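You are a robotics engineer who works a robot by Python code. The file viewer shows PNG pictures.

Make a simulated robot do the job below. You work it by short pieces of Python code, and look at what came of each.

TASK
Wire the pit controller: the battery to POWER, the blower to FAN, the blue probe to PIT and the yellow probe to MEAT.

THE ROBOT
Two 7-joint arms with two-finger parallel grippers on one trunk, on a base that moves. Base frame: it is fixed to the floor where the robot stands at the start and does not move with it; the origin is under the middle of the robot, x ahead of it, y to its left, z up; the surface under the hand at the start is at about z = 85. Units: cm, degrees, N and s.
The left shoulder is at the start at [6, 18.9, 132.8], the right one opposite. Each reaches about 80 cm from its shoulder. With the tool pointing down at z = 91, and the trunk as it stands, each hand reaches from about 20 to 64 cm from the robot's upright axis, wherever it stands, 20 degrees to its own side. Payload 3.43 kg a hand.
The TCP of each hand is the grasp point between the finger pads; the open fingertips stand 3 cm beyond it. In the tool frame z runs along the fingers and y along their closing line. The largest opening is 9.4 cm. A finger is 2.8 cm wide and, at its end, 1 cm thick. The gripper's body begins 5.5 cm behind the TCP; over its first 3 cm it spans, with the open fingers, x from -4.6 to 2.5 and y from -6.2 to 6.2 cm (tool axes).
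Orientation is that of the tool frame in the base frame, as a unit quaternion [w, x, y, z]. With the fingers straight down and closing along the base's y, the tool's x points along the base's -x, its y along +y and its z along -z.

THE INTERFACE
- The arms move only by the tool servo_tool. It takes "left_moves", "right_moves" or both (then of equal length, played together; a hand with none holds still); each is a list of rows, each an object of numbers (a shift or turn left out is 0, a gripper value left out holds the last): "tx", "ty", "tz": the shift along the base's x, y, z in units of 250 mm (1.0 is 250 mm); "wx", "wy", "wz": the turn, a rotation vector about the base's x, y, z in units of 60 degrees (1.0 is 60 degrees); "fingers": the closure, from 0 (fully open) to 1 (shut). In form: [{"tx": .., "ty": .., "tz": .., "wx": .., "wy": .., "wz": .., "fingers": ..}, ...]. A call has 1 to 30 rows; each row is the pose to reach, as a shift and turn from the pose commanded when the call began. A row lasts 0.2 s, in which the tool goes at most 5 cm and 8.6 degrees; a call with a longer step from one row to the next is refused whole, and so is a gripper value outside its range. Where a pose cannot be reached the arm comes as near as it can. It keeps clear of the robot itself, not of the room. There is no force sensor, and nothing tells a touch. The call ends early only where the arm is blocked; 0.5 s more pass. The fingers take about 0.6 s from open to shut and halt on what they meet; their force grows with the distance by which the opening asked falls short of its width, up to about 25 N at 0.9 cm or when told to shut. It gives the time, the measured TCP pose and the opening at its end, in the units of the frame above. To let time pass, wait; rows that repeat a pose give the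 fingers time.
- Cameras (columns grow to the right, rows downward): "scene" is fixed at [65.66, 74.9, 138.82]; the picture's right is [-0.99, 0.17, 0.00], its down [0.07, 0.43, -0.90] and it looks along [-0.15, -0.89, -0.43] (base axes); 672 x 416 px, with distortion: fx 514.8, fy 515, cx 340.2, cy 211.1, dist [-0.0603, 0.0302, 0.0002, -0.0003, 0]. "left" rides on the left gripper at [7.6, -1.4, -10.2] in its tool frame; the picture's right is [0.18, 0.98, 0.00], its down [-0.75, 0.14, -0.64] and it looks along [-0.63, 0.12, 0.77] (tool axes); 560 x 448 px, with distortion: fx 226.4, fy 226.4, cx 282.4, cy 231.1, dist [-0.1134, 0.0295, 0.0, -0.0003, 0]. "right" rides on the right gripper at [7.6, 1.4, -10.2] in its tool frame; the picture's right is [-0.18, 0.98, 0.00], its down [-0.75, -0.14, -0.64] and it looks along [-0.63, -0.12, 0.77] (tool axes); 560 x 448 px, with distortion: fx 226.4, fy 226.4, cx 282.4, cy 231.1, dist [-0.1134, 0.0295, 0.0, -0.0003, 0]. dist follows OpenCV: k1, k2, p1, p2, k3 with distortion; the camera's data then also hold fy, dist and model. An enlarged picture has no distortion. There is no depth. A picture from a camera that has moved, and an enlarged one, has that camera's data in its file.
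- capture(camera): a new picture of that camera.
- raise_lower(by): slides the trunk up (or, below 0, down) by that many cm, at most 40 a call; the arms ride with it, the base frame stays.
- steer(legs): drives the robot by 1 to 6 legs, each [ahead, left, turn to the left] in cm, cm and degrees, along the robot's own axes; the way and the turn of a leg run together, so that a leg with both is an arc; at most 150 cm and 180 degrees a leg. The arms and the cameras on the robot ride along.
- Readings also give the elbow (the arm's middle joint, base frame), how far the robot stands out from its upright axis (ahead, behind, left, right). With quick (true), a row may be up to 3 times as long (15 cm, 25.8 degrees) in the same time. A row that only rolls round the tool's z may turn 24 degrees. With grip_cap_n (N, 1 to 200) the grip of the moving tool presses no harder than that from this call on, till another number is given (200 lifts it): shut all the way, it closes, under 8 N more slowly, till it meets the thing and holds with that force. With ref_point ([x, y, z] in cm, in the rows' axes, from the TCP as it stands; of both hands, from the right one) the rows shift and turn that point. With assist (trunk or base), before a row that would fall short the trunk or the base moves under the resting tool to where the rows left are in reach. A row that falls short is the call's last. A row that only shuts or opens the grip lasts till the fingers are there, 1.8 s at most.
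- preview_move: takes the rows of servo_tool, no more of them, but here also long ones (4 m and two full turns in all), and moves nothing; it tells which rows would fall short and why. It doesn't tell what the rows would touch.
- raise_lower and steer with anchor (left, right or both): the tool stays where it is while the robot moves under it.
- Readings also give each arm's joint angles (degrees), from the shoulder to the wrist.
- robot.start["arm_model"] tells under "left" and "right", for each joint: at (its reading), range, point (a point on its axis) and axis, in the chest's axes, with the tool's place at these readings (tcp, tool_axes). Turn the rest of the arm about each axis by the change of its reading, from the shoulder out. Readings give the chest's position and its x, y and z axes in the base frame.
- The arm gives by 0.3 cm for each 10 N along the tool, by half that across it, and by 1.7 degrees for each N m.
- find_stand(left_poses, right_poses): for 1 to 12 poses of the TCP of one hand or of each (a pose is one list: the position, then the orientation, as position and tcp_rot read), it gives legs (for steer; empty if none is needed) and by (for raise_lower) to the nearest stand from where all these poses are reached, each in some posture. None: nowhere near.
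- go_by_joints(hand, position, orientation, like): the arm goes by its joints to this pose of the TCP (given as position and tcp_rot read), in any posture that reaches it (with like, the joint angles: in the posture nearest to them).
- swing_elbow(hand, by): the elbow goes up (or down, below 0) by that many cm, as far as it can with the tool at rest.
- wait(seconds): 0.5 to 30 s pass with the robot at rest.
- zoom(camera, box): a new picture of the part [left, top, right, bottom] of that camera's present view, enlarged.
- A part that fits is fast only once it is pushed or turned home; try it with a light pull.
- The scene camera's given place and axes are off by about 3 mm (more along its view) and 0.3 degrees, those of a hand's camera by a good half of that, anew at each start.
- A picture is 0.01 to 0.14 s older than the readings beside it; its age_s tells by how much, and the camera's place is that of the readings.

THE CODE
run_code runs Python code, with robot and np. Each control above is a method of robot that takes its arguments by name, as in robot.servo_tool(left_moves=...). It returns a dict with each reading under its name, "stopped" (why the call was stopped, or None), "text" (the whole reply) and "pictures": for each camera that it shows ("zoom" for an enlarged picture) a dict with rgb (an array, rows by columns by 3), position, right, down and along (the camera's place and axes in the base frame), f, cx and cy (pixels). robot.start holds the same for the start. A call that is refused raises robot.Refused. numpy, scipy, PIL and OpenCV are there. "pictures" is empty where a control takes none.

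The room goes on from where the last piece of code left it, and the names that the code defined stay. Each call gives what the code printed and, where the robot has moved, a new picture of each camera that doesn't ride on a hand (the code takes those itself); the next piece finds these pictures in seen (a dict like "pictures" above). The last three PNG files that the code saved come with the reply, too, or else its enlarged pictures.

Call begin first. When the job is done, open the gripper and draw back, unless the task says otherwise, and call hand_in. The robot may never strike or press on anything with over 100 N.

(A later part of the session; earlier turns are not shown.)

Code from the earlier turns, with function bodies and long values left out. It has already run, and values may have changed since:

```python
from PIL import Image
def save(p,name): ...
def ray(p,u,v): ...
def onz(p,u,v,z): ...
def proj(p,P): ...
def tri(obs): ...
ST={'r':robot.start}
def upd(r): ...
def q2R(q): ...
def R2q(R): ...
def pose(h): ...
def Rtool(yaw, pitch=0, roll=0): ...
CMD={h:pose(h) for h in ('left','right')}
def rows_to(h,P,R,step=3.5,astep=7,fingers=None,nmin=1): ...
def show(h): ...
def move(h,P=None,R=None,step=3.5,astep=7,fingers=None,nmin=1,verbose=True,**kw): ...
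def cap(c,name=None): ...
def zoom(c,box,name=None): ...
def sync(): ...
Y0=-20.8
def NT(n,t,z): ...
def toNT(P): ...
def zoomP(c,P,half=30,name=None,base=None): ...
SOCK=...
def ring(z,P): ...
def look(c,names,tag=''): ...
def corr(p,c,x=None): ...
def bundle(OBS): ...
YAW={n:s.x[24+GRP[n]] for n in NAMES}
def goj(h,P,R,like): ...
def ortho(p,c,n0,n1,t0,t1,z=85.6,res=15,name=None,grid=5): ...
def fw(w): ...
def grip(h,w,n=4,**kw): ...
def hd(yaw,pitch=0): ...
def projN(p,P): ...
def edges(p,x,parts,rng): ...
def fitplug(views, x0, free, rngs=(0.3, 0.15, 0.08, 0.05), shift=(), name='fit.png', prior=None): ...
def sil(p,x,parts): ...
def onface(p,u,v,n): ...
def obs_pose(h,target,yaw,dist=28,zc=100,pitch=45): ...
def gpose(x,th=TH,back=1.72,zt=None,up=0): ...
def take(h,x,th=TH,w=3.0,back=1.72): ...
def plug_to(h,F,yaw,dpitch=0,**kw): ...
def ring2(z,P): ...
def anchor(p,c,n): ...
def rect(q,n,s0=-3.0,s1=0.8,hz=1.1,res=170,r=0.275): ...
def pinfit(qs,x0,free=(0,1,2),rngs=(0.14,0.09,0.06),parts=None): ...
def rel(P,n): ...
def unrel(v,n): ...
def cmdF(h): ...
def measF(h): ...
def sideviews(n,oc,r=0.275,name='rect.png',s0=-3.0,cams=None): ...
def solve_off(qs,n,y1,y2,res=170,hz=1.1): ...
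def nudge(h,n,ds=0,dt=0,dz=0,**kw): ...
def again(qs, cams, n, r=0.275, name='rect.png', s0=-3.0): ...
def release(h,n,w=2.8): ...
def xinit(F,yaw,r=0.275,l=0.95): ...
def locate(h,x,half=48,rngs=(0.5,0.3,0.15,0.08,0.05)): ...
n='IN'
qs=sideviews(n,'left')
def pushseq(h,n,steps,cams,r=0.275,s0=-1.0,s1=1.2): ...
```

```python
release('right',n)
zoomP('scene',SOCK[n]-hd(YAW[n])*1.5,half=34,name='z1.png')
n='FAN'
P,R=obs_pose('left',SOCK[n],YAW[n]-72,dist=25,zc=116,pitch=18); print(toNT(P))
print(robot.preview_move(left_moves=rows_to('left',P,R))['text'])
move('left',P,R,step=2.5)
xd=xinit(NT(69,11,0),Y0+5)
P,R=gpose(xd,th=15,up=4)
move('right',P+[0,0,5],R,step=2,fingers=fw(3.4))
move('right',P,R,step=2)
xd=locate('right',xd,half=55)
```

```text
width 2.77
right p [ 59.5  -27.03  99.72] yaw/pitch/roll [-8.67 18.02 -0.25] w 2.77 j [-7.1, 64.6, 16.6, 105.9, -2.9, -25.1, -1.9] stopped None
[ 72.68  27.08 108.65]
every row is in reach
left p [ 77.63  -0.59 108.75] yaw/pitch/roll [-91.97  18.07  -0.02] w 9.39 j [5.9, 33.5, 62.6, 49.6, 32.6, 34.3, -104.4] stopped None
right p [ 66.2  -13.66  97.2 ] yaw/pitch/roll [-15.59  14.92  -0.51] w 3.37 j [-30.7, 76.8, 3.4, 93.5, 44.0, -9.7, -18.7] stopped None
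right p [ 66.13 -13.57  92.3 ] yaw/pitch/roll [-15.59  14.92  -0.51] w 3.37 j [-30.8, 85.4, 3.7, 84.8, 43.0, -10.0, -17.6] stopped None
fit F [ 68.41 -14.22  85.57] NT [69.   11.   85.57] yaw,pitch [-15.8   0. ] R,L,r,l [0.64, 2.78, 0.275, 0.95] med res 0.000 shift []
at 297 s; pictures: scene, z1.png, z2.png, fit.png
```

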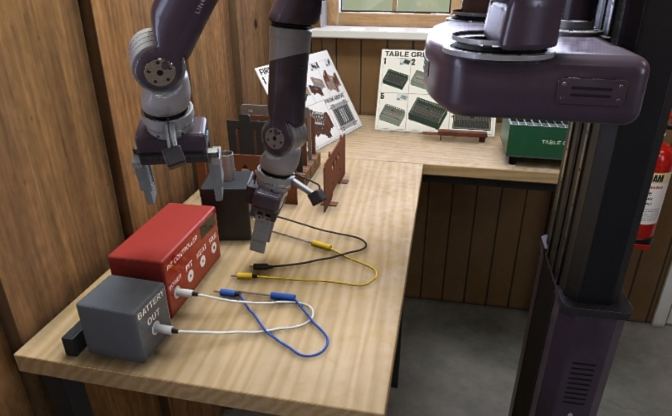

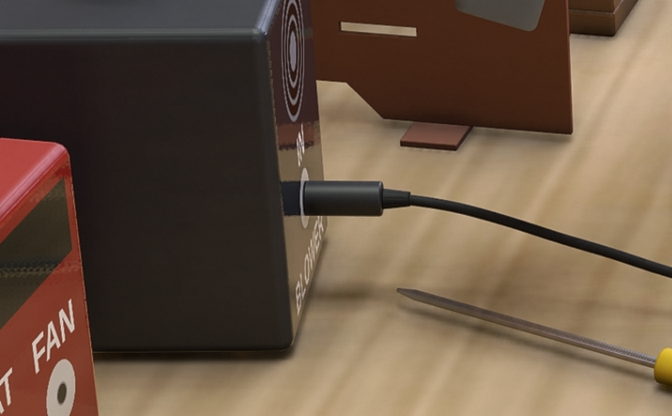

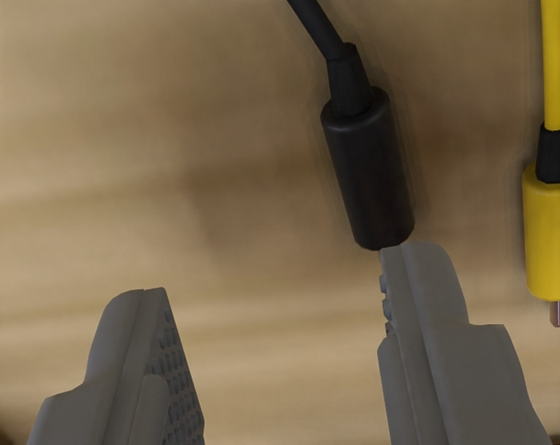

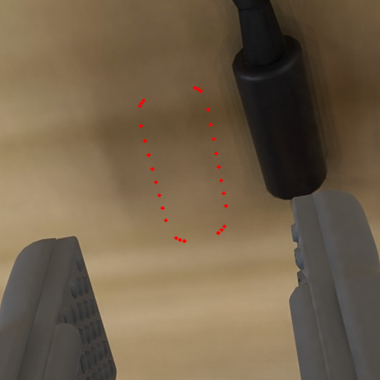

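```python
r=upd(robot.steer(legs=[[4,1.5,0]],anchor='both')); sync(); show('left'); show('right'); print(r['robot x, y, heading'])
xd=xinit(NT(68.3,12.8,0),Y0+5)
P,R=gpose(xd,th=15,up=4); move('right',P,R,step=1.5)
xd=locate('right',xd,half=55,rngs=(0.7,0.5,0.3,0.15,0.08,0.05))
```

```text
left p [ 77.41  -0.4  108.82] yaw/pitch/roll [-91.99  18.23   0.16] w 9.39 j [4.2, 24.1, 71.0, 56.0, 37.8, 29.4, -108.9] stopped None
right p [ 65.97 -13.73  92.34] yaw/pitch/roll [-15.59  14.92  -0.51] w 3.37 j [-32.0, 78.9, 14.7, 88.2, 25.5, -16.6, 1.5] stopped None
[28.43, 0.91, -20.8]
right p [ 66.02 -11.42  92.07] yaw/pitch/roll [-15.64  14.6    0.04] w 3.37 j [-35.2, 79.6, 14.0, 87.2, 28.5, -15.5, 1.8] stopped None
fit F [ 68.36 -12.04  85.57] NT [68.18 13.02 85.57] yaw,pitch [-9.62  0.  ] R,L,r,l [0.64, 2.78, 0.275, 0.95] med res 0.014 shift []
at 300 s; pictures: scene, z2.png, fit.png
```

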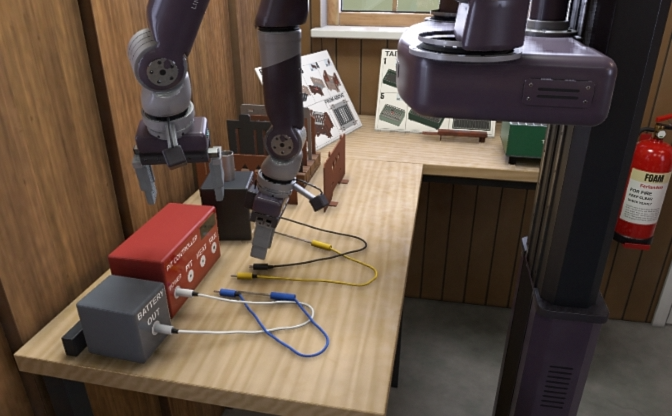

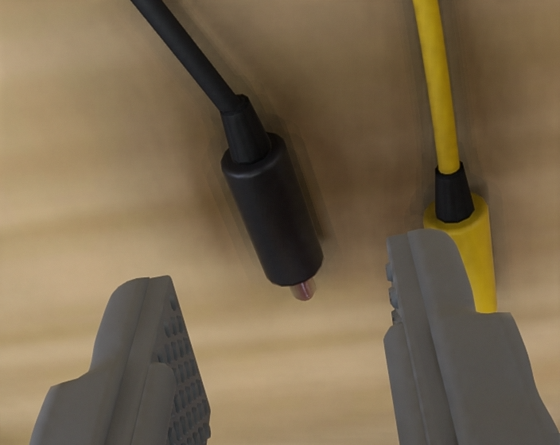

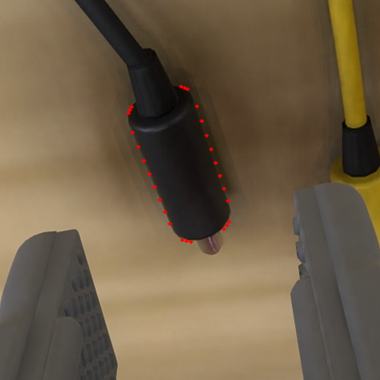

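```python
take('right',xd,th=15,w=2.3,back=1.9)
plug_to('right',xd[:3]+[0,0,3.3],xd[3],step=1)
plug_to('right',unrel([-4,-0.1,0],n),YAW[n],step=1,astep=3)
a=cap('left','a.png')
plug_to('right',unrel([-1.8,-0.1,0],n),YAW[n],step=0.8)
qs=sideviews(n,'left')
Image.fromarray(np.hstack([rect(q,n,s0=-2.2,s1=0.8,hz=1.9,res=200) for q in qs])).save('rect.png')
print(rel(measF('right'),n))
```

```text
right p [ 65.77 -11.46  88.22] yaw/pitch/roll [-9.84 14.99  0.02] w 2.22 j [-34.6, 86.6, 14.5, 80.0, 22.3, -16.1, 1.6] stopped None
  cmd [ 65.72 -11.59  88.21]
width 1.18
right p [ 65.75 -11.49  88.22] yaw/pitch/roll [-9.25 14.77 -0.07] w 1.18 j [-34.4, 86.5, 14.6, 80.0, 21.5, -16.0, 1.6] stopped None
right p [ 65.75 -11.44  91.5 ] yaw/pitch/roll [-9.23 14.78 -0.19] w 1.18 j [-34.5, 79.8, 16.1, 85.9, 21.0, -16.6, 2.3] stopped None
right p [ 69.46 -12.65  91.52] yaw/pitch/roll [-19.63  14.93   0.02] w 1.18 j [-32.5, 85.5, 6.0, 83.4, 44.5, -11.1, -13.3] stopped None
right p [ 71.51 -13.38  91.59] yaw/pitch/roll [-19.63  14.81  -0.  ] w 1.18 j [-30.8, 90.2, -2.0, 83.2, 58.0, -8.6, -28.6] stopped None
[-1.82  0.17 -0.03]
at 307 s; pictures: scene, a.png, rect.png
```

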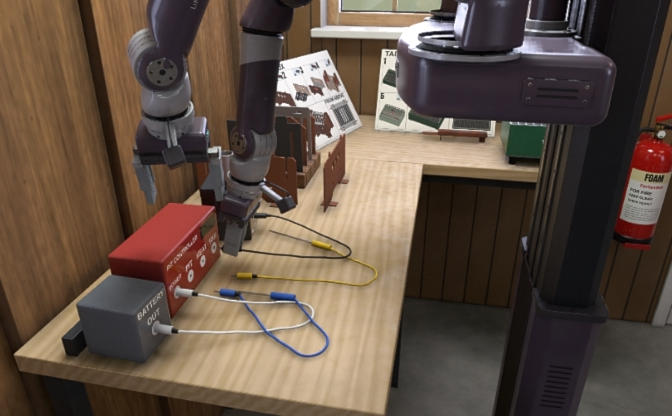

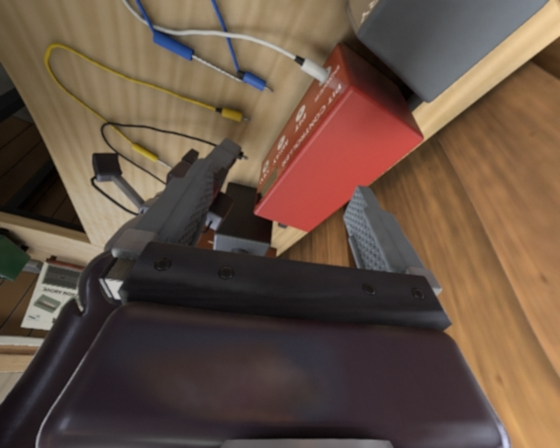

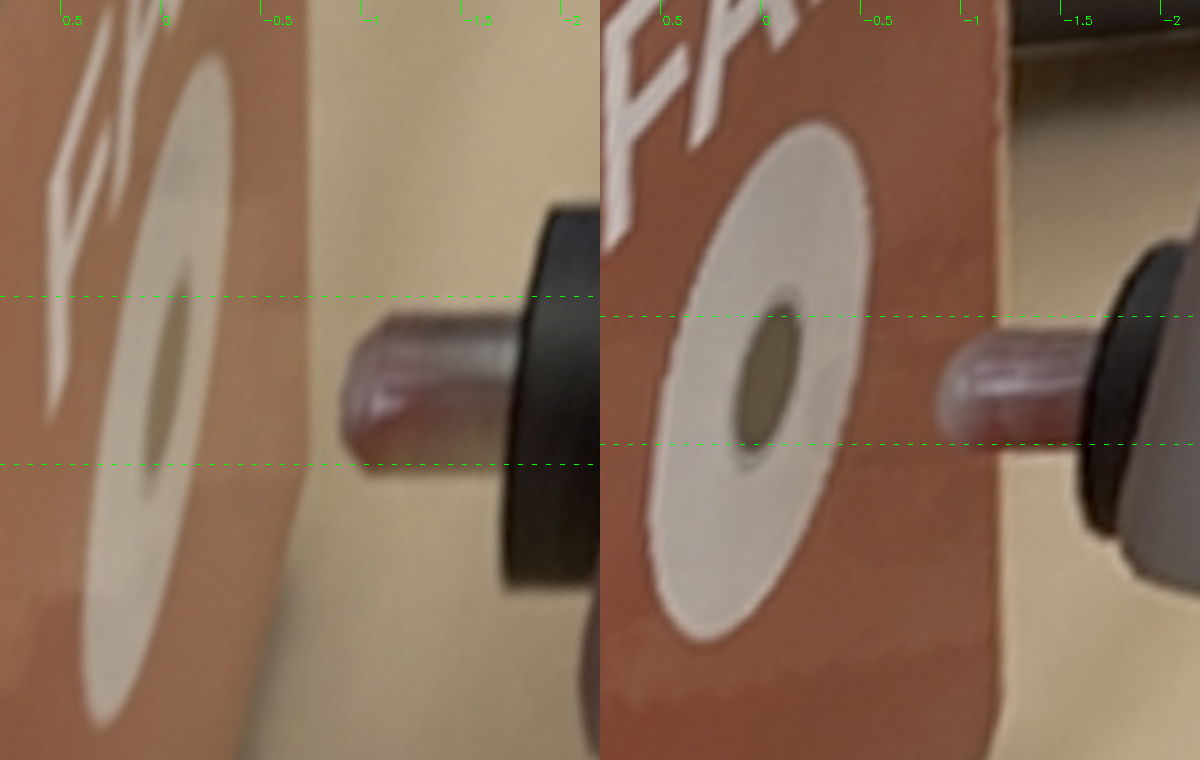

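```python
nudge('right',n,0.4,-0.04,0.03,nmin=2)
pushseq('right',n,(0.25,0.6,0.45),('left','scene'),s0=-1.3,s1=0.9)
```

```text
right p [ 71.78 -13.67  91.58] yaw/pitch/roll [-19.63  14.93   0.02] w 1.18 j [-30.5, 91.1, -3.5, 83.2, 61.0, -8.3, -32.1] stopped None
meas [-1.09  0.07 -0.01] cmd [-1.15 -0.14  0.03] w 1.18
meas [-0.64  0.05  0.  ] cmd [-0.55 -0.14  0.03] w 1.18
meas [-0.47 -0.06 -0.04] cmd [-0.1  -0.14  0.03] w 1.18
right p [ 72.71 -14.07  91.59] yaw/pitch/roll [-19.52  14.54   0.17] w 1.18 j [-29.6, 94.5, -8.9, 83.1, 76.6, -7.0, -48.8] stopped None
at 310 s; pictures: scene, rect.png, seq.png
```

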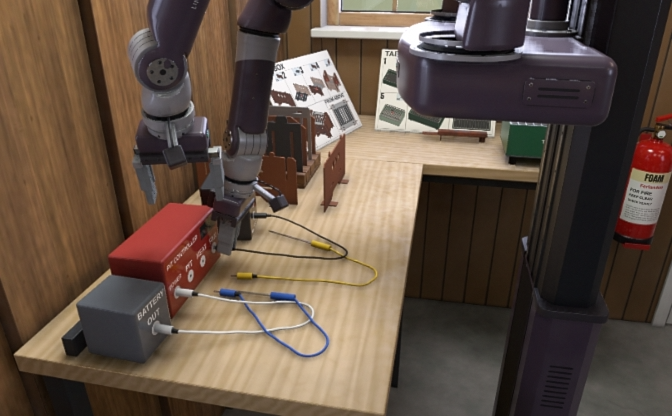

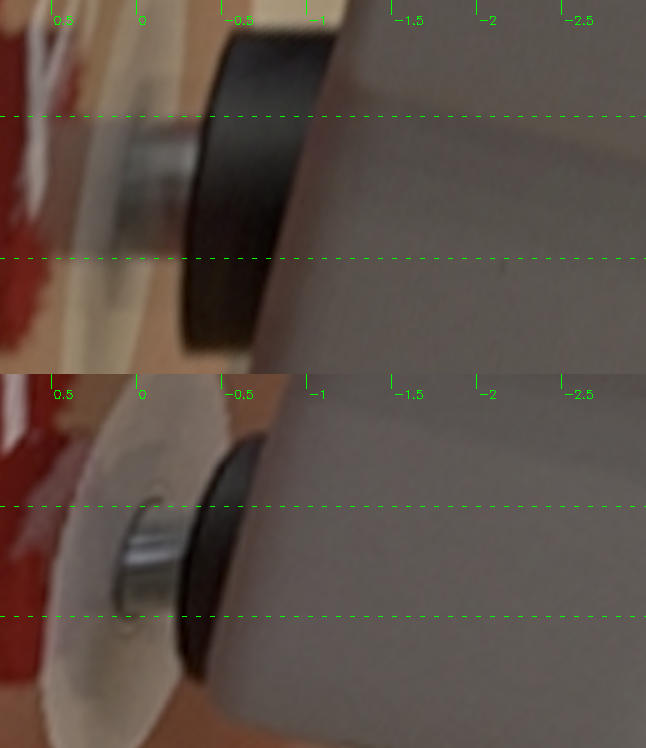

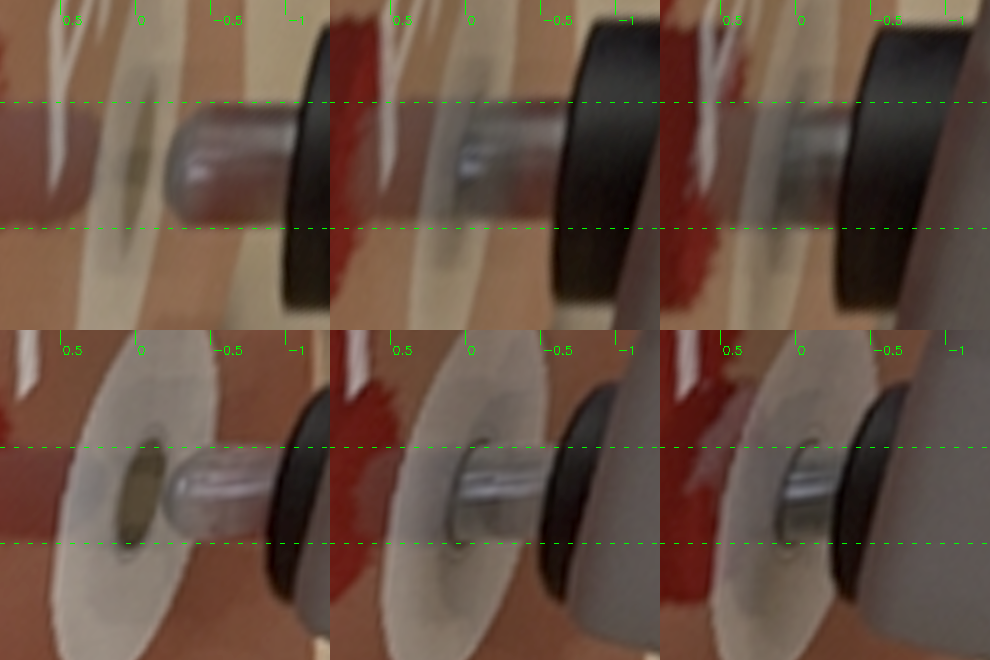

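```python
pushseq('right',n,(0.25,0.25,0.2),('left','scene'))
```

```text
meas [-0.41  0.   -0.16] cmd [ 0.15 -0.14  0.03] w 1.18
meas [ 0.1   0.   -0.05] cmd [ 0.4  -0.14  0.03] w 1.18
meas [ 0.1   0.   -0.04] cmd [ 0.6  -0.14  0.03] w 1.18
right p [ 73.27 -14.21  91.6 ] yaw/pitch/roll [-19.51  14.43   0.15] w 1.18 j [-29.1, 95.7, -10.8, 82.5, 87.5, -6.5, -60.2] stopped None
at 313 s; pictures: scene, rect.png, seq.png
```

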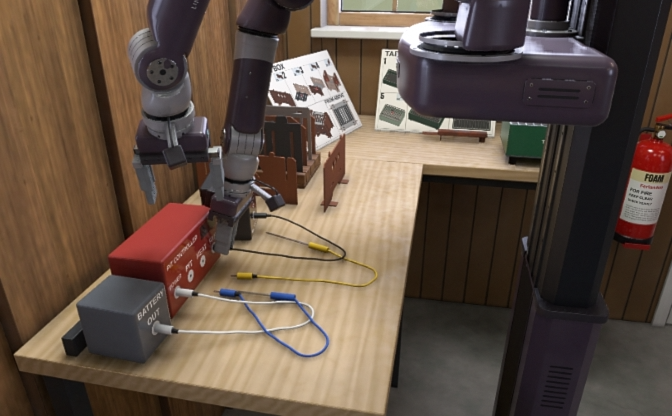

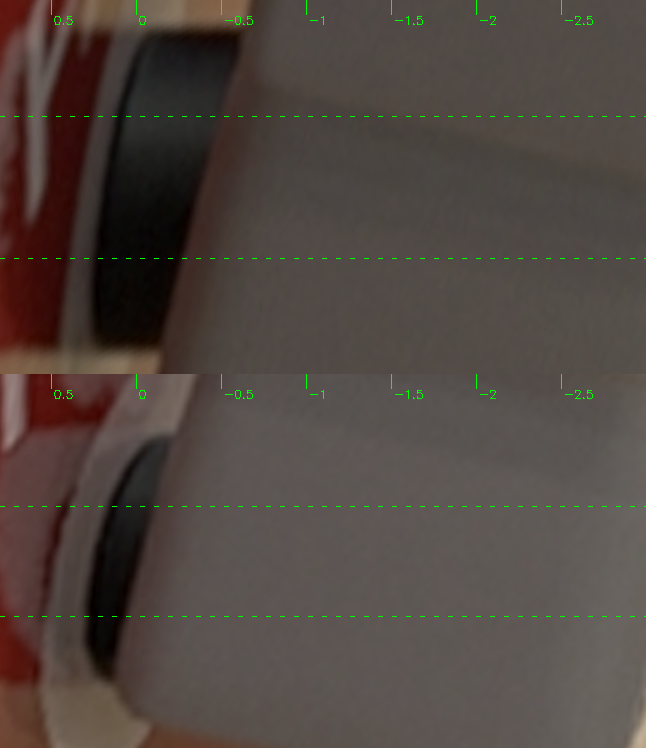

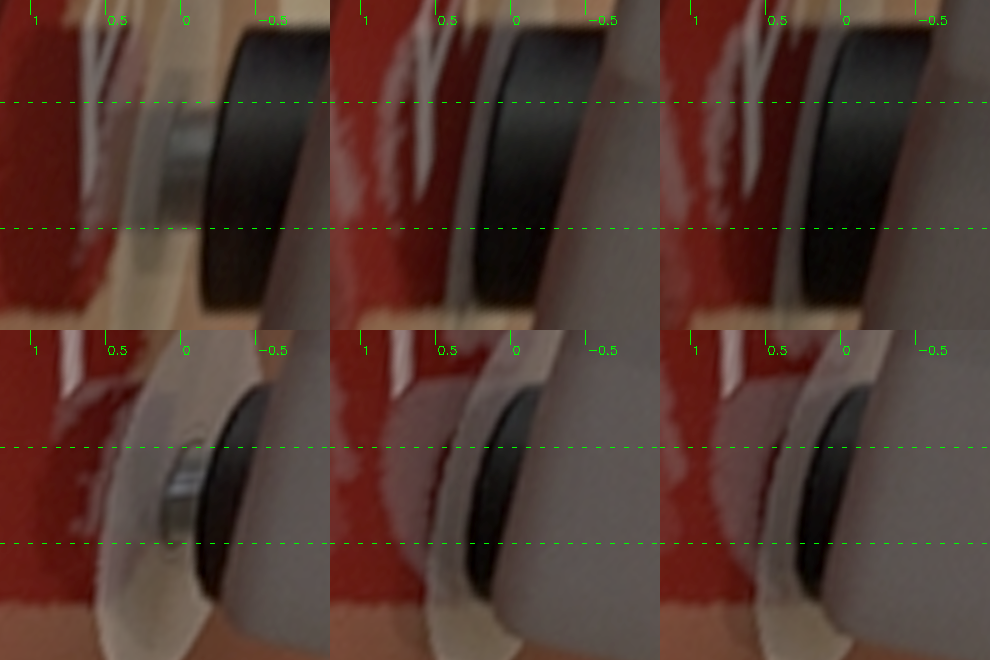

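```python
pushseq('right',n,(-0.5,-0.22,0.22),('left','scene'))
release('right',n)
zoomP('scene',SOCK[n]-hd(YAW[n])*1.5,half=40,name='z1.png')
move('right',NT(62,-2,112),step=2.5)
move('left',NT(66,28,112))
move('left',NT(62,22,108),Rtool(Y0,0))
a=cap('left'); ortho(a,'left',42,78,-2,42,name='o1.png',res=20,grid=2)
```

```text
meas [ 0.09  0.01 -0.05] cmd [ 0.1  -0.14  0.03] w 1.18
meas [ 0.1   0.01 -0.05] cmd [-0.12 -0.14  0.03] w 1.18
meas [ 0.09 -0.   -0.05] cmd [ 0.1  -0.14  0.03] w 1.18
right p [ 73.25 -14.18  91.57] yaw/pitch/roll [-19.73  14.83  -0.1 ] w 1.18 j [-29.5, 95.1, -9.7, 82.5, 81.2, -7.2, -53.3] stopped None
width 2.76
right p [ 67.55 -12.14  99.72] yaw/pitch/roll [-19.75  14.92   0.03] w 2.76 j [-34.1, 67.3, 12.1, 97.5, 40.6, -12.6, -7.6] stopped None
right p [ 57.29 -23.92 111.89] yaw/pitch/roll [-19.75  14.92   0.03] w 2.76 j [-13.1, 33.3, 26.1, 126.5, 8.8, -20.8, 3.5] stopped None
left p [ 71.76   2.56 111.91] yaw/pitch/roll [-92.01  18.15   0.24] w 9.39 j [6.7, 3.9, 81.0, 69.8, 41.7, 27.2, -115.9] stopped None
left p [ 65.83  -1.62 108.03] yaw/pitch/roll [-20.73  -0.13   0.09] w 9.39 j [-15.7, 47.2, 15.8, 117.2, 48.5, -0.1, -33.0] stopped None
at 325 s; pictures: scene, seq.png, z1.png, o1.png
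```

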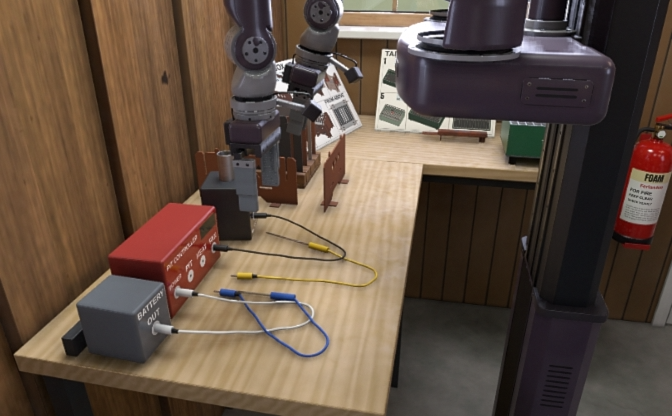

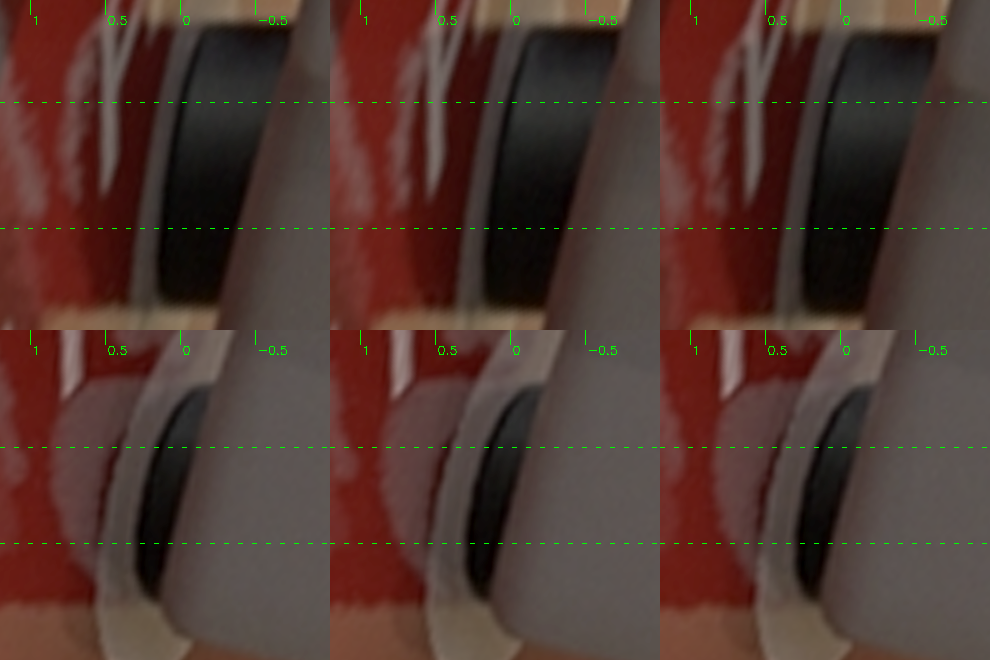

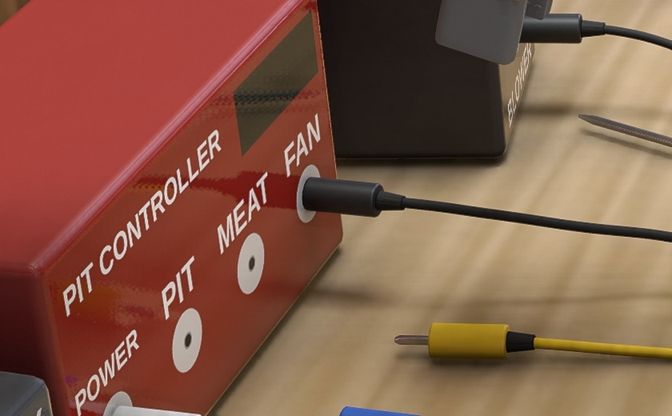

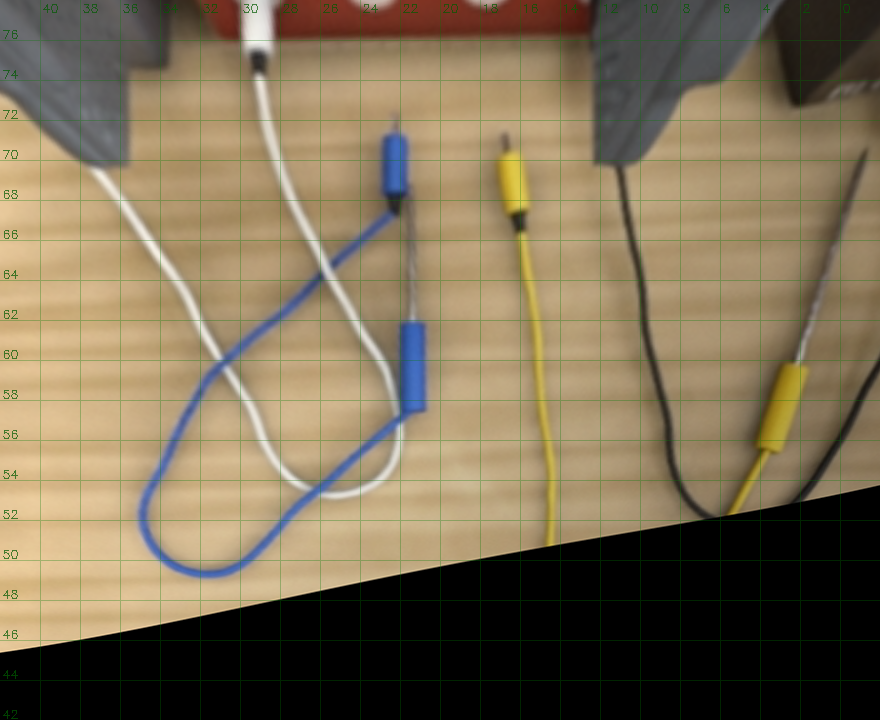

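```python
goj('left',NT(63.9,21.4,100),Rtool(Y0,0),[-14,60,18,105,0,-5,14])
CMD['left']=(NT(63.9,21.4,100),Rtool(Y0,0)) if np.linalg.norm(CMD['left'][0]-NT(63.9,21.4,100))<0.4 else CMD['left']
move('left',NT(63.9,21.4,92),Rtool(Y0,0),fingers=fw(3.5),step=2)
v=zoomP('left',NT(64,21.6,85.5),half=70,name='z1.png')
ortho(v,'left',56,72,15,29,res=50,grid=1,name='o1.png')
zoomP('scene',NT(62,22,85.5),half=40,name='z2.png')
```

```text
left p [67.41 -2.72 99.99] yaw/pitch/roll [-20.98  -0.04   0.23] w 9.39 j [-15.7, 60.0, 21.0, 100.8, 8.9, -1.8, 6.6] stopped None
left p [67.13 -2.57 92.  ] yaw/pitch/roll [-20.98  -0.38   0.16] w 3.54 j [-15.7, 73.8, 23.1, 86.1, 5.8, -2.8, 9.7] stopped None
at 329 s; pictures: scene, z1.png, o1.png, z2.png
```

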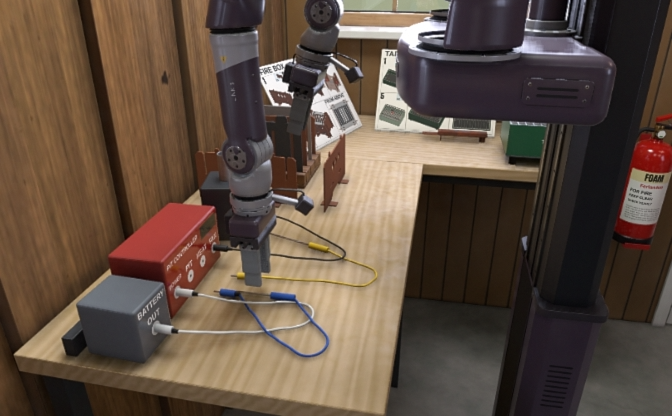

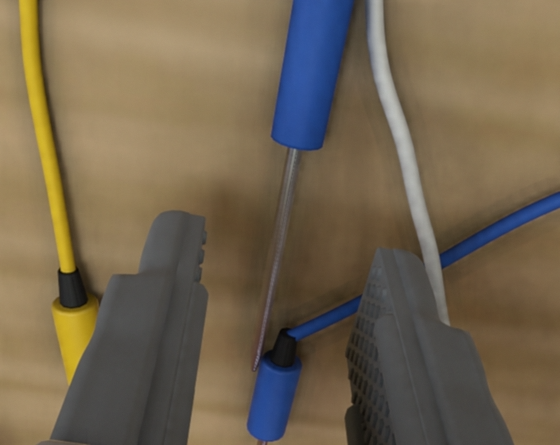

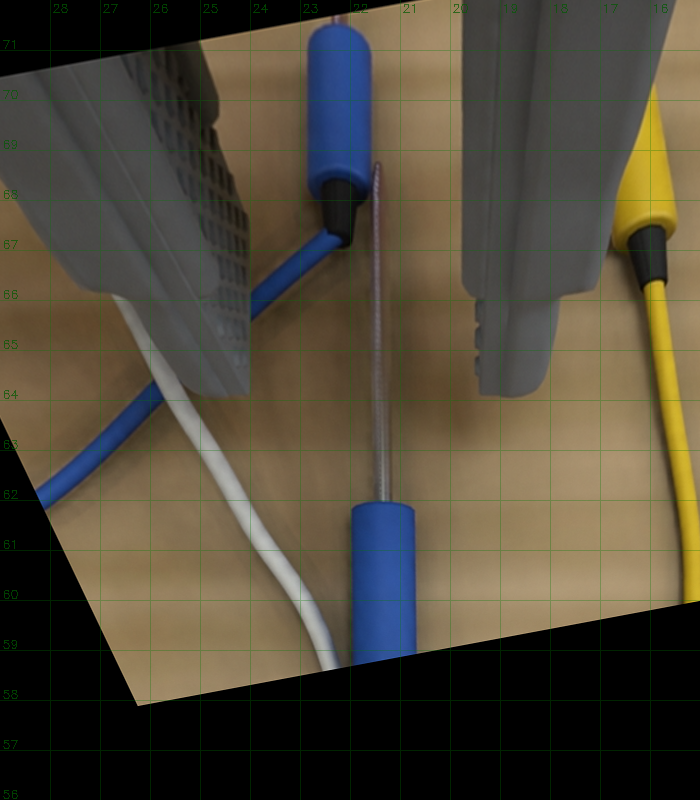

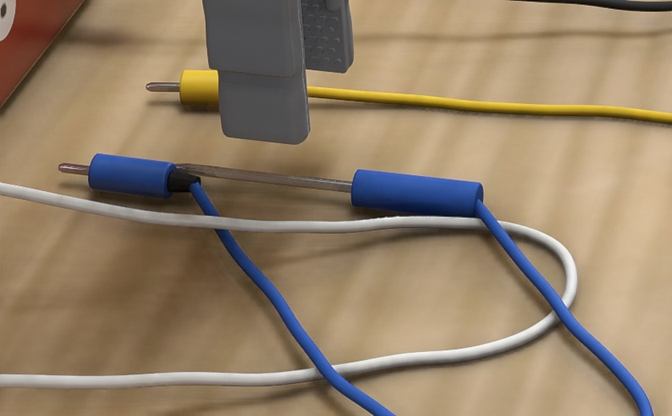

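```python
move('left',NT(63.8,21.4,90.3),Rtool(Y0,0),fingers=fw(1.6),nmin=3)
move('left',NT(63.8,21.4,88.1),step=0.7)
grip('left',0,n=5)
move('left',NT(62.8,21.1,89.3),step=0.5)
move('left',NT(58,19.6,89.3),step=0.7)
zoom('scene',[200,250,400,374],'z1.png')
```

```text
left p [67.24 -2.76 90.39] yaw/pitch/roll [-20.98  -0.08   0.45] w 1.62 j [-15.9, 77.4, 22.4, 83.5, 7.2, -3.2, 8.4] stopped None
left p [67.2  -2.56 88.11] yaw/pitch/roll [-20.98  -0.08   0.45] w 1.62 j [-15.8, 82.0, 21.4, 79.5, 7.9, -2.9, 7.7] stopped None
width 0.28
left p [66.08 -2.54 89.26] yaw/pitch/roll [-20.98  -0.08   0.45] w 0.28 j [-16.8, 78.5, 24.0, 82.0, 5.3, -4.5, 11.3] stopped None
left p [61.21 -2.31 89.31] yaw/pitch/roll [-20.98  -0.08   0.45] w 0.28 j [-22.8, 75.9, 29.4, 86.6, 2.1, -11.8, 20.5] stopped None
at 335 s; pictures: scene, z1.png
```

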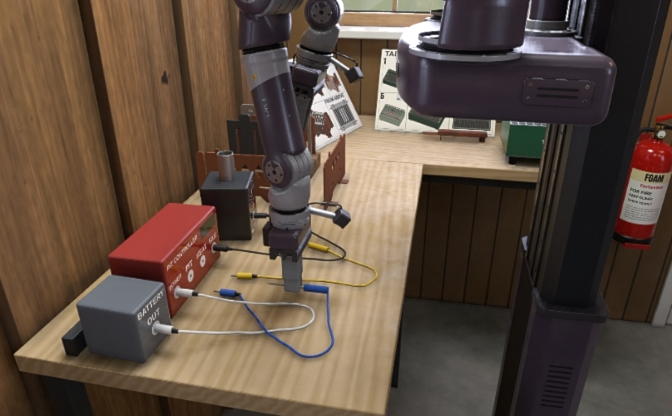

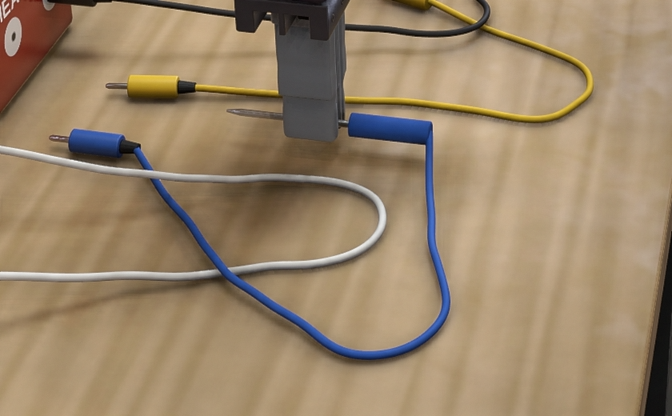

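```python
move('left',NT(57.5,19.4,88.15),step=0.5)
grip('left',1.8)
move('left',NT(57.5,19.4,95),step=1.5)
xb=xinit(NT(71.1,22.2,0),Y0,0.16,1.35)
P,R=gpose(xb,up=4.5)
move('left',NT(58,20,95),R,astep=4,fingers=fw(3.2))
move('left',P,R,step=2)
xb=locate('left',xb,half=55)
```

```text
left p [60.63 -2.16 88.19] yaw/pitch/roll [-20.98  -0.08   0.45] w 0.28 j [-23.5, 78.0, 29.5, 84.8, 1.9, -12.3, 21.4] stopped None
width 1.8
left p [60.6  -2.23 95.08] yaw/pitch/roll [-20.98  -0.08   0.45] w 1.8 j [-23.3, 63.8, 31.7, 97.2, 1.7, -12.5, 21.4] stopped None
left p [61.3  -1.84 94.91] yaw/pitch/roll [-20.83  15.04   0.19] w 3.21 j [-26.7, 63.3, 38.1, 99.7, 12.0, -35.1, 15.9] stopped None
left p [72.01 -3.45 92.75] yaw/pitch/roll [-20.83  14.93   0.17] w 3.21 j [-14.5, 71.4, 27.9, 84.7, 12.1, -18.8, 2.4] stopped None
fit F [74.26 -4.34 85.57] NT [70.96 22.32 85.57] yaw,pitch [-21.03   0.  ] R,L,r,l [0.64, 2.78, 0.16, 1.35] med res 0.003 shift []
at 342 s; pictures: scene, z2.png, fit.png
```

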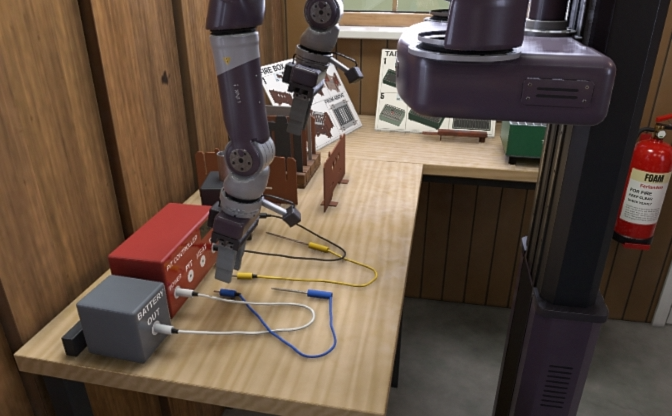

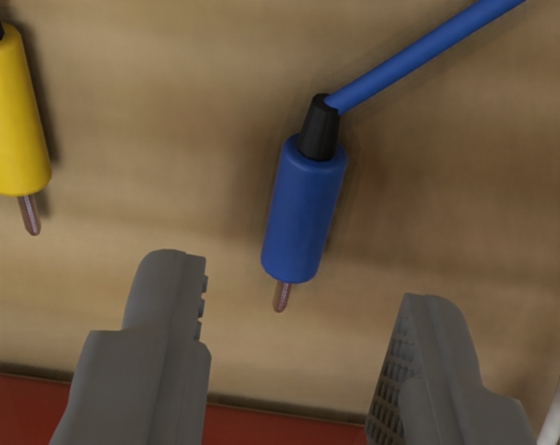

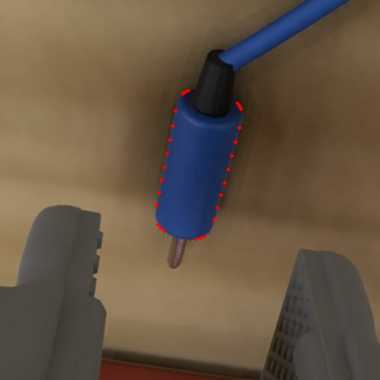

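```python
take('left',xb,w=2.6,back=1.8)
n='PIT'
plug_to('left',xb[:3]+[0,0,3.4],xb[3],step=0.8)
plug_to('left',unrel([-3.5,0.05,0.1],n),YAW[n],step=0.8,astep=3)
P,R=obs_pose('right',SOCK[n],YAW[n]+72,dist=28,zc=105.5); print(toNT(P))
print(robot.preview_move(right_moves=rows_to('right',P+[0,0,8],R))['text'])
move('right',P+[0,0,8],R,fingers=fw(5))
move('right',P,R,step=2)
plug_to('left',unrel([-2.2,0.05,0.1],n),YAW[n],step=0.6)
qs=sideviews(n,'right',r=0.175)
def bigrect(qs,r=0.175,s0=-2.3): Image.fromarray(np.vstack([rect(q,n,s0=s0,s1=0.7,hz=0.8,res=280,r=r) for q in qs])).save('rect.png')
bigrect(qs)
print(rel(measF('left'),n))
```

```text
left p [71.76 -3.41 88.27] yaw/pitch/roll [-20.83  14.82   0.15] w 2.58 j [-14.4, 80.5, 26.7, 76.4, 12.1, -18.5, 2.2] stopped None
  cmd [71.85 -3.41 88.21]
width 1.16
left p [71.77 -3.45 88.17] yaw/pitch/roll [-20.81  14.84   0.04] w 1.16 j [-14.4, 80.5, 26.7, 76.4, 11.9, -18.4, 2.5] stopped None
left p [71.73 -3.31 91.61] yaw/pitch/roll [-20.82  14.7    0.13] w 1.16 j [-14.3, 73.2, 28.3, 82.6, 11.7, -18.9, 2.6] stopped None
left p [73.51 -3.13 91.61] yaw/pitch/roll [-20.02  15.14   0.22] w 1.16 j [-12.6, 74.2, 26.8, 80.9, 12.6, -17.1, 0.7] stopped None
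[ 72.79   7.99 103.66]
every row is in reach
right p [ 70.8  -18.06 111.66] yaw/pitch/roll [52.06 44.96  0.16] w 4.96 j [-3.0, 53.2, 16.3, 102.8, -77.6, -42.8, 10.8] stopped None
right p [ 70.93 -18.16 103.65] yaw/pitch/roll [51.98 44.91  0.36] w 4.96 j [-3.0, 66.6, 18.3, 91.2, -73.7, -43.7, 5.4] stopped None
left p [74.77 -3.72 91.71] yaw/pitch/roll [-20.02  15.25   0.24] w 1.16 j [-12.3, 75.1, 25.2, 79.3, 14.2, -14.8, -1.3] stopped None
[-2.18  0.02  0.15]
at 353 s; pictures: scene, rect.png
```

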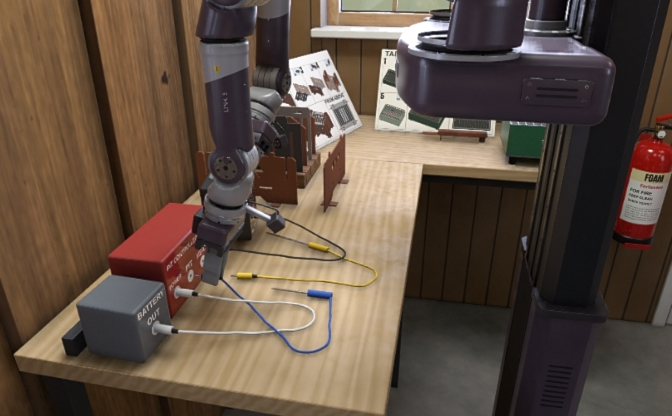

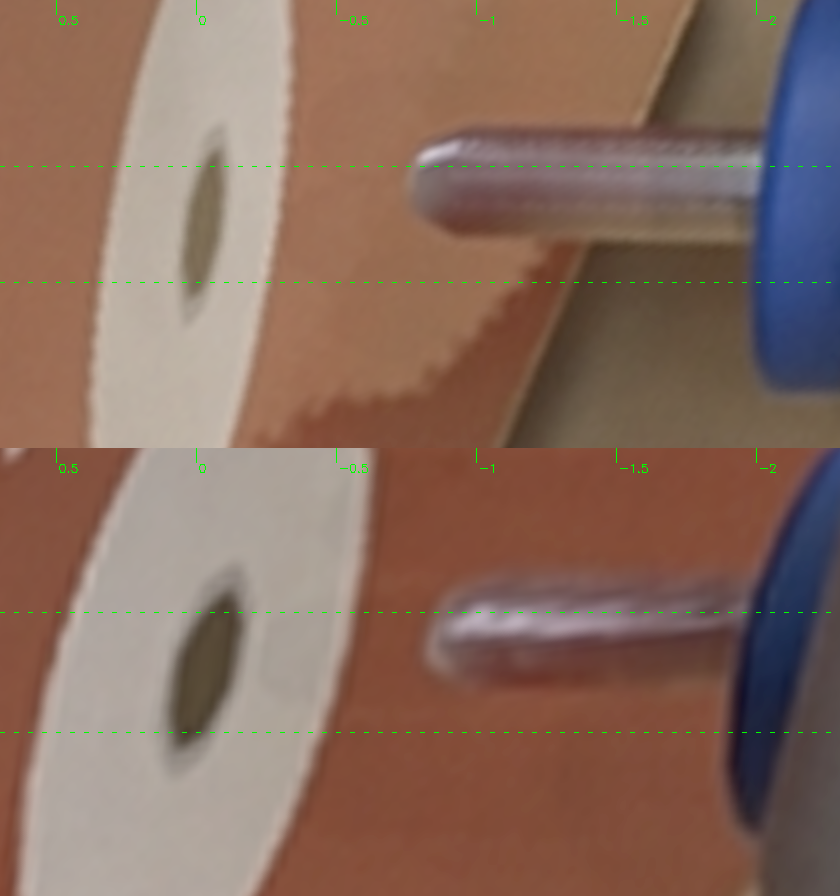

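```python
tip=cmdF('left')+hd(YAW[n])*1.4+unrel([0.45,-0.01,-0.14],n)-SOCK[n]
yw=YAW[n]-1.0
plug_to('left',tip-hd(yw)*1.4,yw,step=0.3,nmin=2)
q2=again(qs,('right','scene'),n); bigrect(q2)
print(rel(measF('left'),n),rel(cmdF('left'),n))
```

```text
left p [75.22 -3.81 91.31] yaw/pitch/roll [-20.96  15.02   0.33] w 1.16 j [-11.8, 75.8, 24.6, 78.2, 13.7, -13.9, -2.2] stopped None
[-1.73  0.05 -0.26] [-1.75  0.06 -0.04]
at 353 s; pictures: scene, rect.png
```

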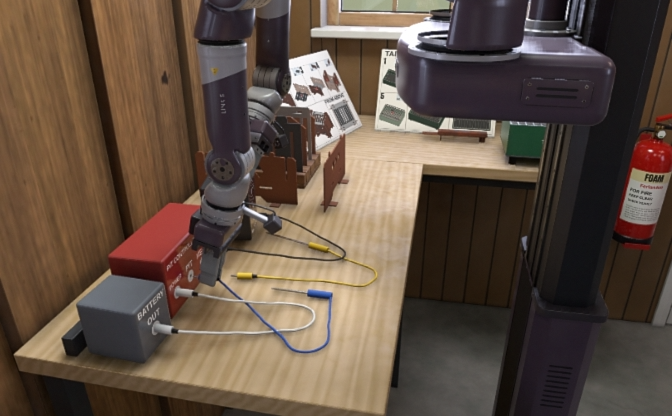

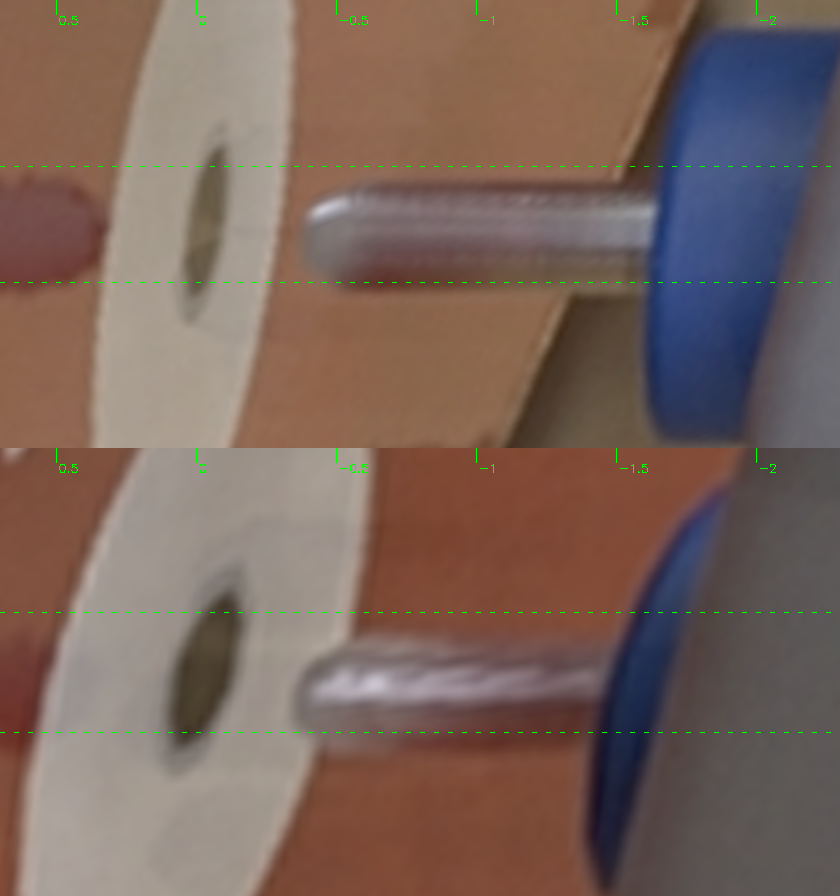

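```python
nudge('left',n,0.17,-0.03,0.06,nmin=2)
q2=again(qs,('right','scene'),n); bigrect(q2)
print(rel(measF('left'),n),rel(cmdF('left'),n))
```

```text
left p [75.35 -3.85 91.6 ] yaw/pitch/roll [-20.97  15.13   0.35] w 1.16 j [-11.8, 75.8, 24.3, 78.2, 14.1, -13.5, -2.6] stopped None
[-1.59  0.06  0.04] [-1.58  0.03  0.02]
at 354 s; pictures: scene, rect.png
```

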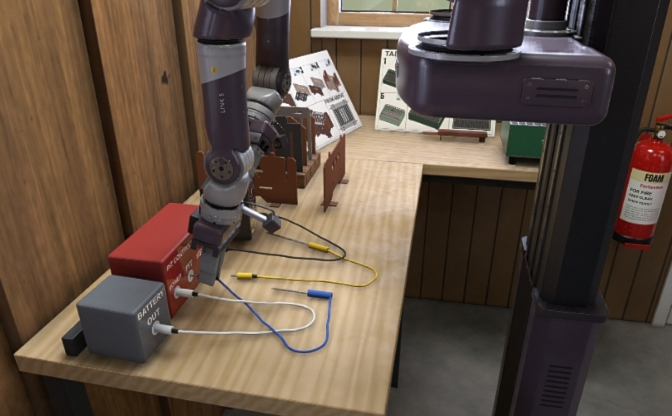

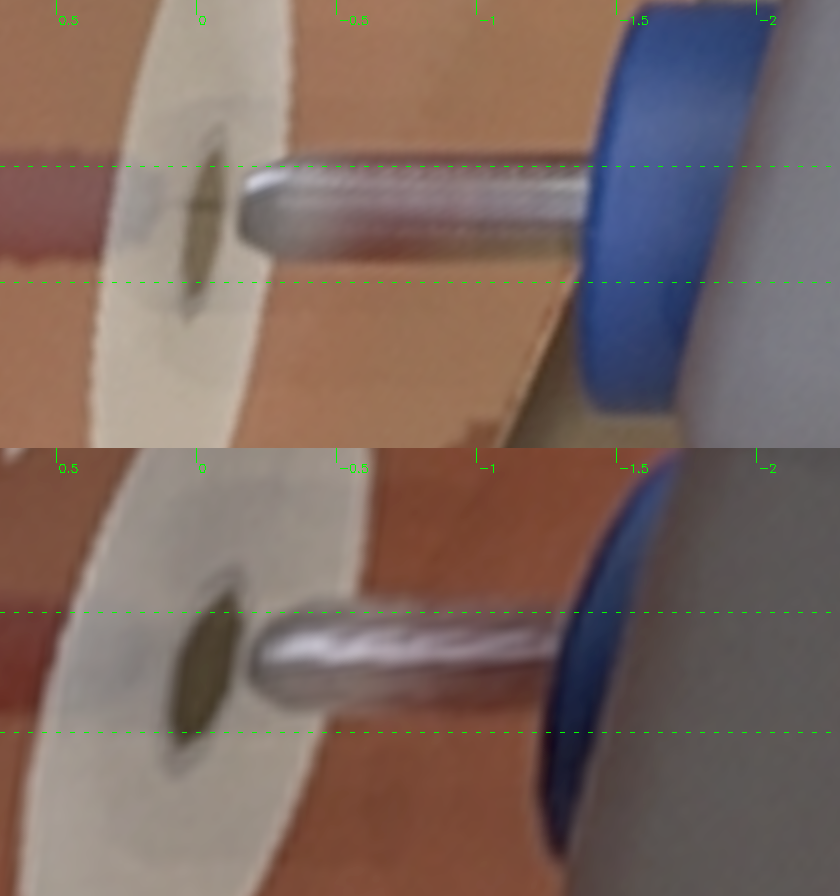

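```python
nudge('left',n,0.15,0,-0.035,nmin=2)
pushseq('left',n,(0.35,0.4,0.4),('right','scene'),r=0.175,s0=-1.4,s1=0.8)
```

```text
left p [75.46 -3.91 91.55] yaw/pitch/roll [-20.97  15.13   0.35] w 1.16 j [-11.8, 75.9, 24.2, 78.0, 14.3, -13.3, -2.8] stopped None
meas [-1.2  -0.02 -0.21] cmd [-1.08  0.03 -0.02] w 1.16
meas [-0.77  0.15 -0.01] cmd [-0.68  0.03 -0.02] w 1.16
meas [-0.53  0.08  0.01] cmd [-0.28  0.03 -0.02] w 1.16
left p [76.37 -4.2  91.59] yaw/pitch/roll [-20.97  14.66   0.38] w 1.16 j [-11.3, 77.3, 22.3, 76.5, 16.3, -10.9, -5.4] stopped None
at 357 s; pictures: scene, rect.png, seq.png
```

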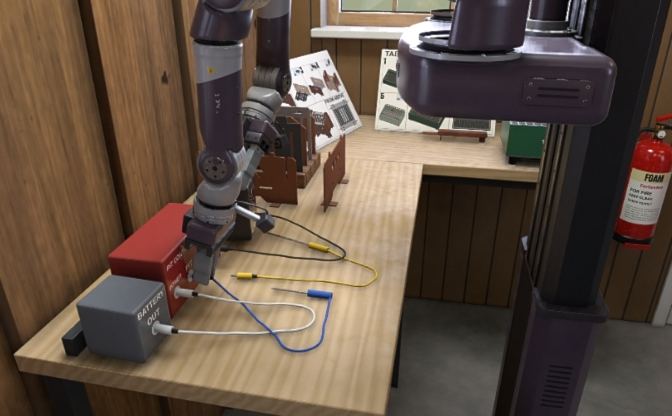

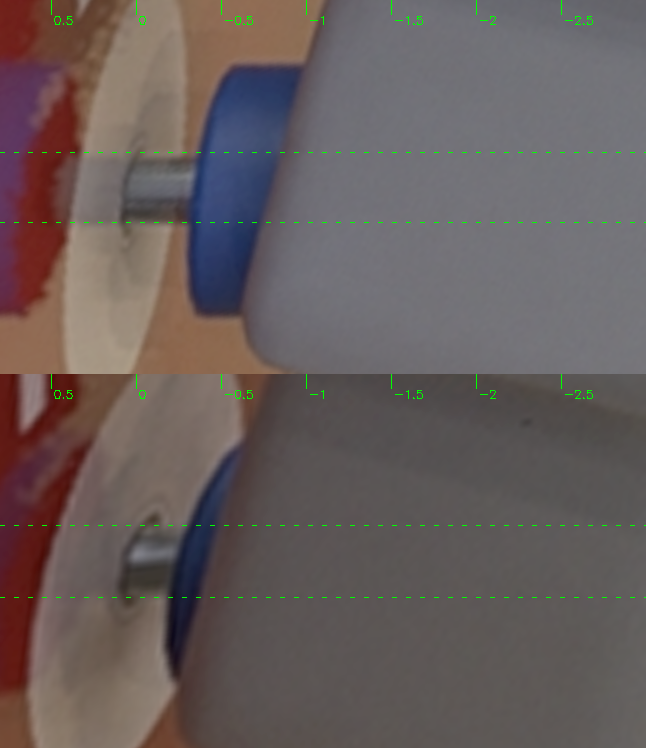

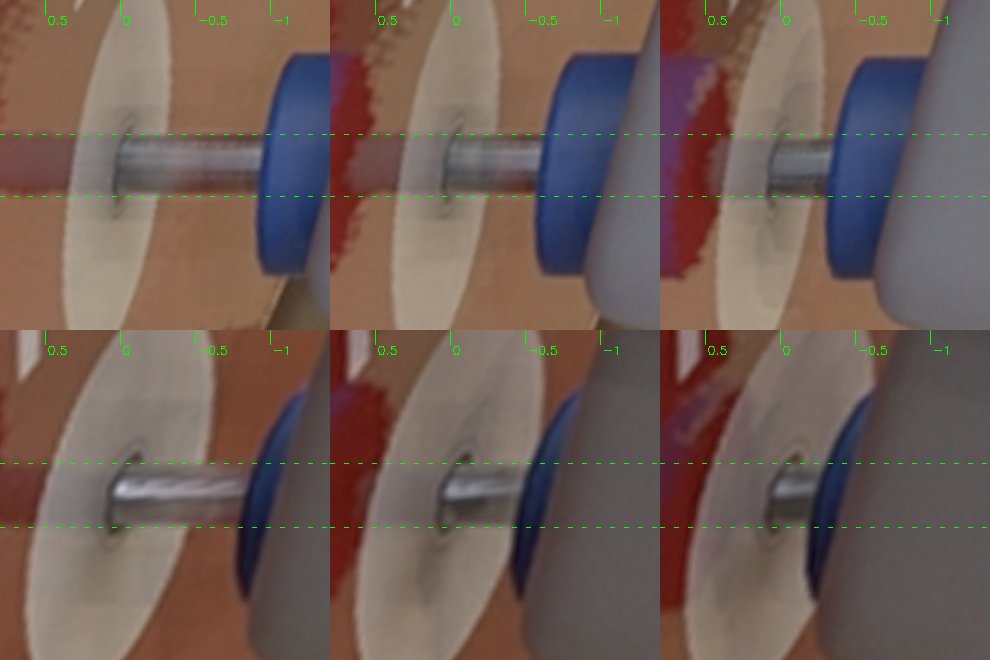

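```python
pushseq('left',n,(0.3,0.28,0.2),('right','scene'),r=0.175)
```

```text
meas [-0.48 -0.04 -0.12] cmd [ 0.02  0.03 -0.02] w 1.16
meas [ 0.02  0.08 -0.09] cmd [ 0.3   0.03 -0.02] w 1.16
meas [ 0.02  0.08 -0.1 ] cmd [ 0.5   0.03 -0.02] w 1.16
left p [76.9  -4.38 91.49] yaw/pitch/roll [-21.08  14.54   0.37] w 1.16 j [-11.0, 78.2, 21.0, 75.7, 17.9, -9.4, -7.4] stopped None
at 359 s; pictures: scene, rect.png, seq.png
```

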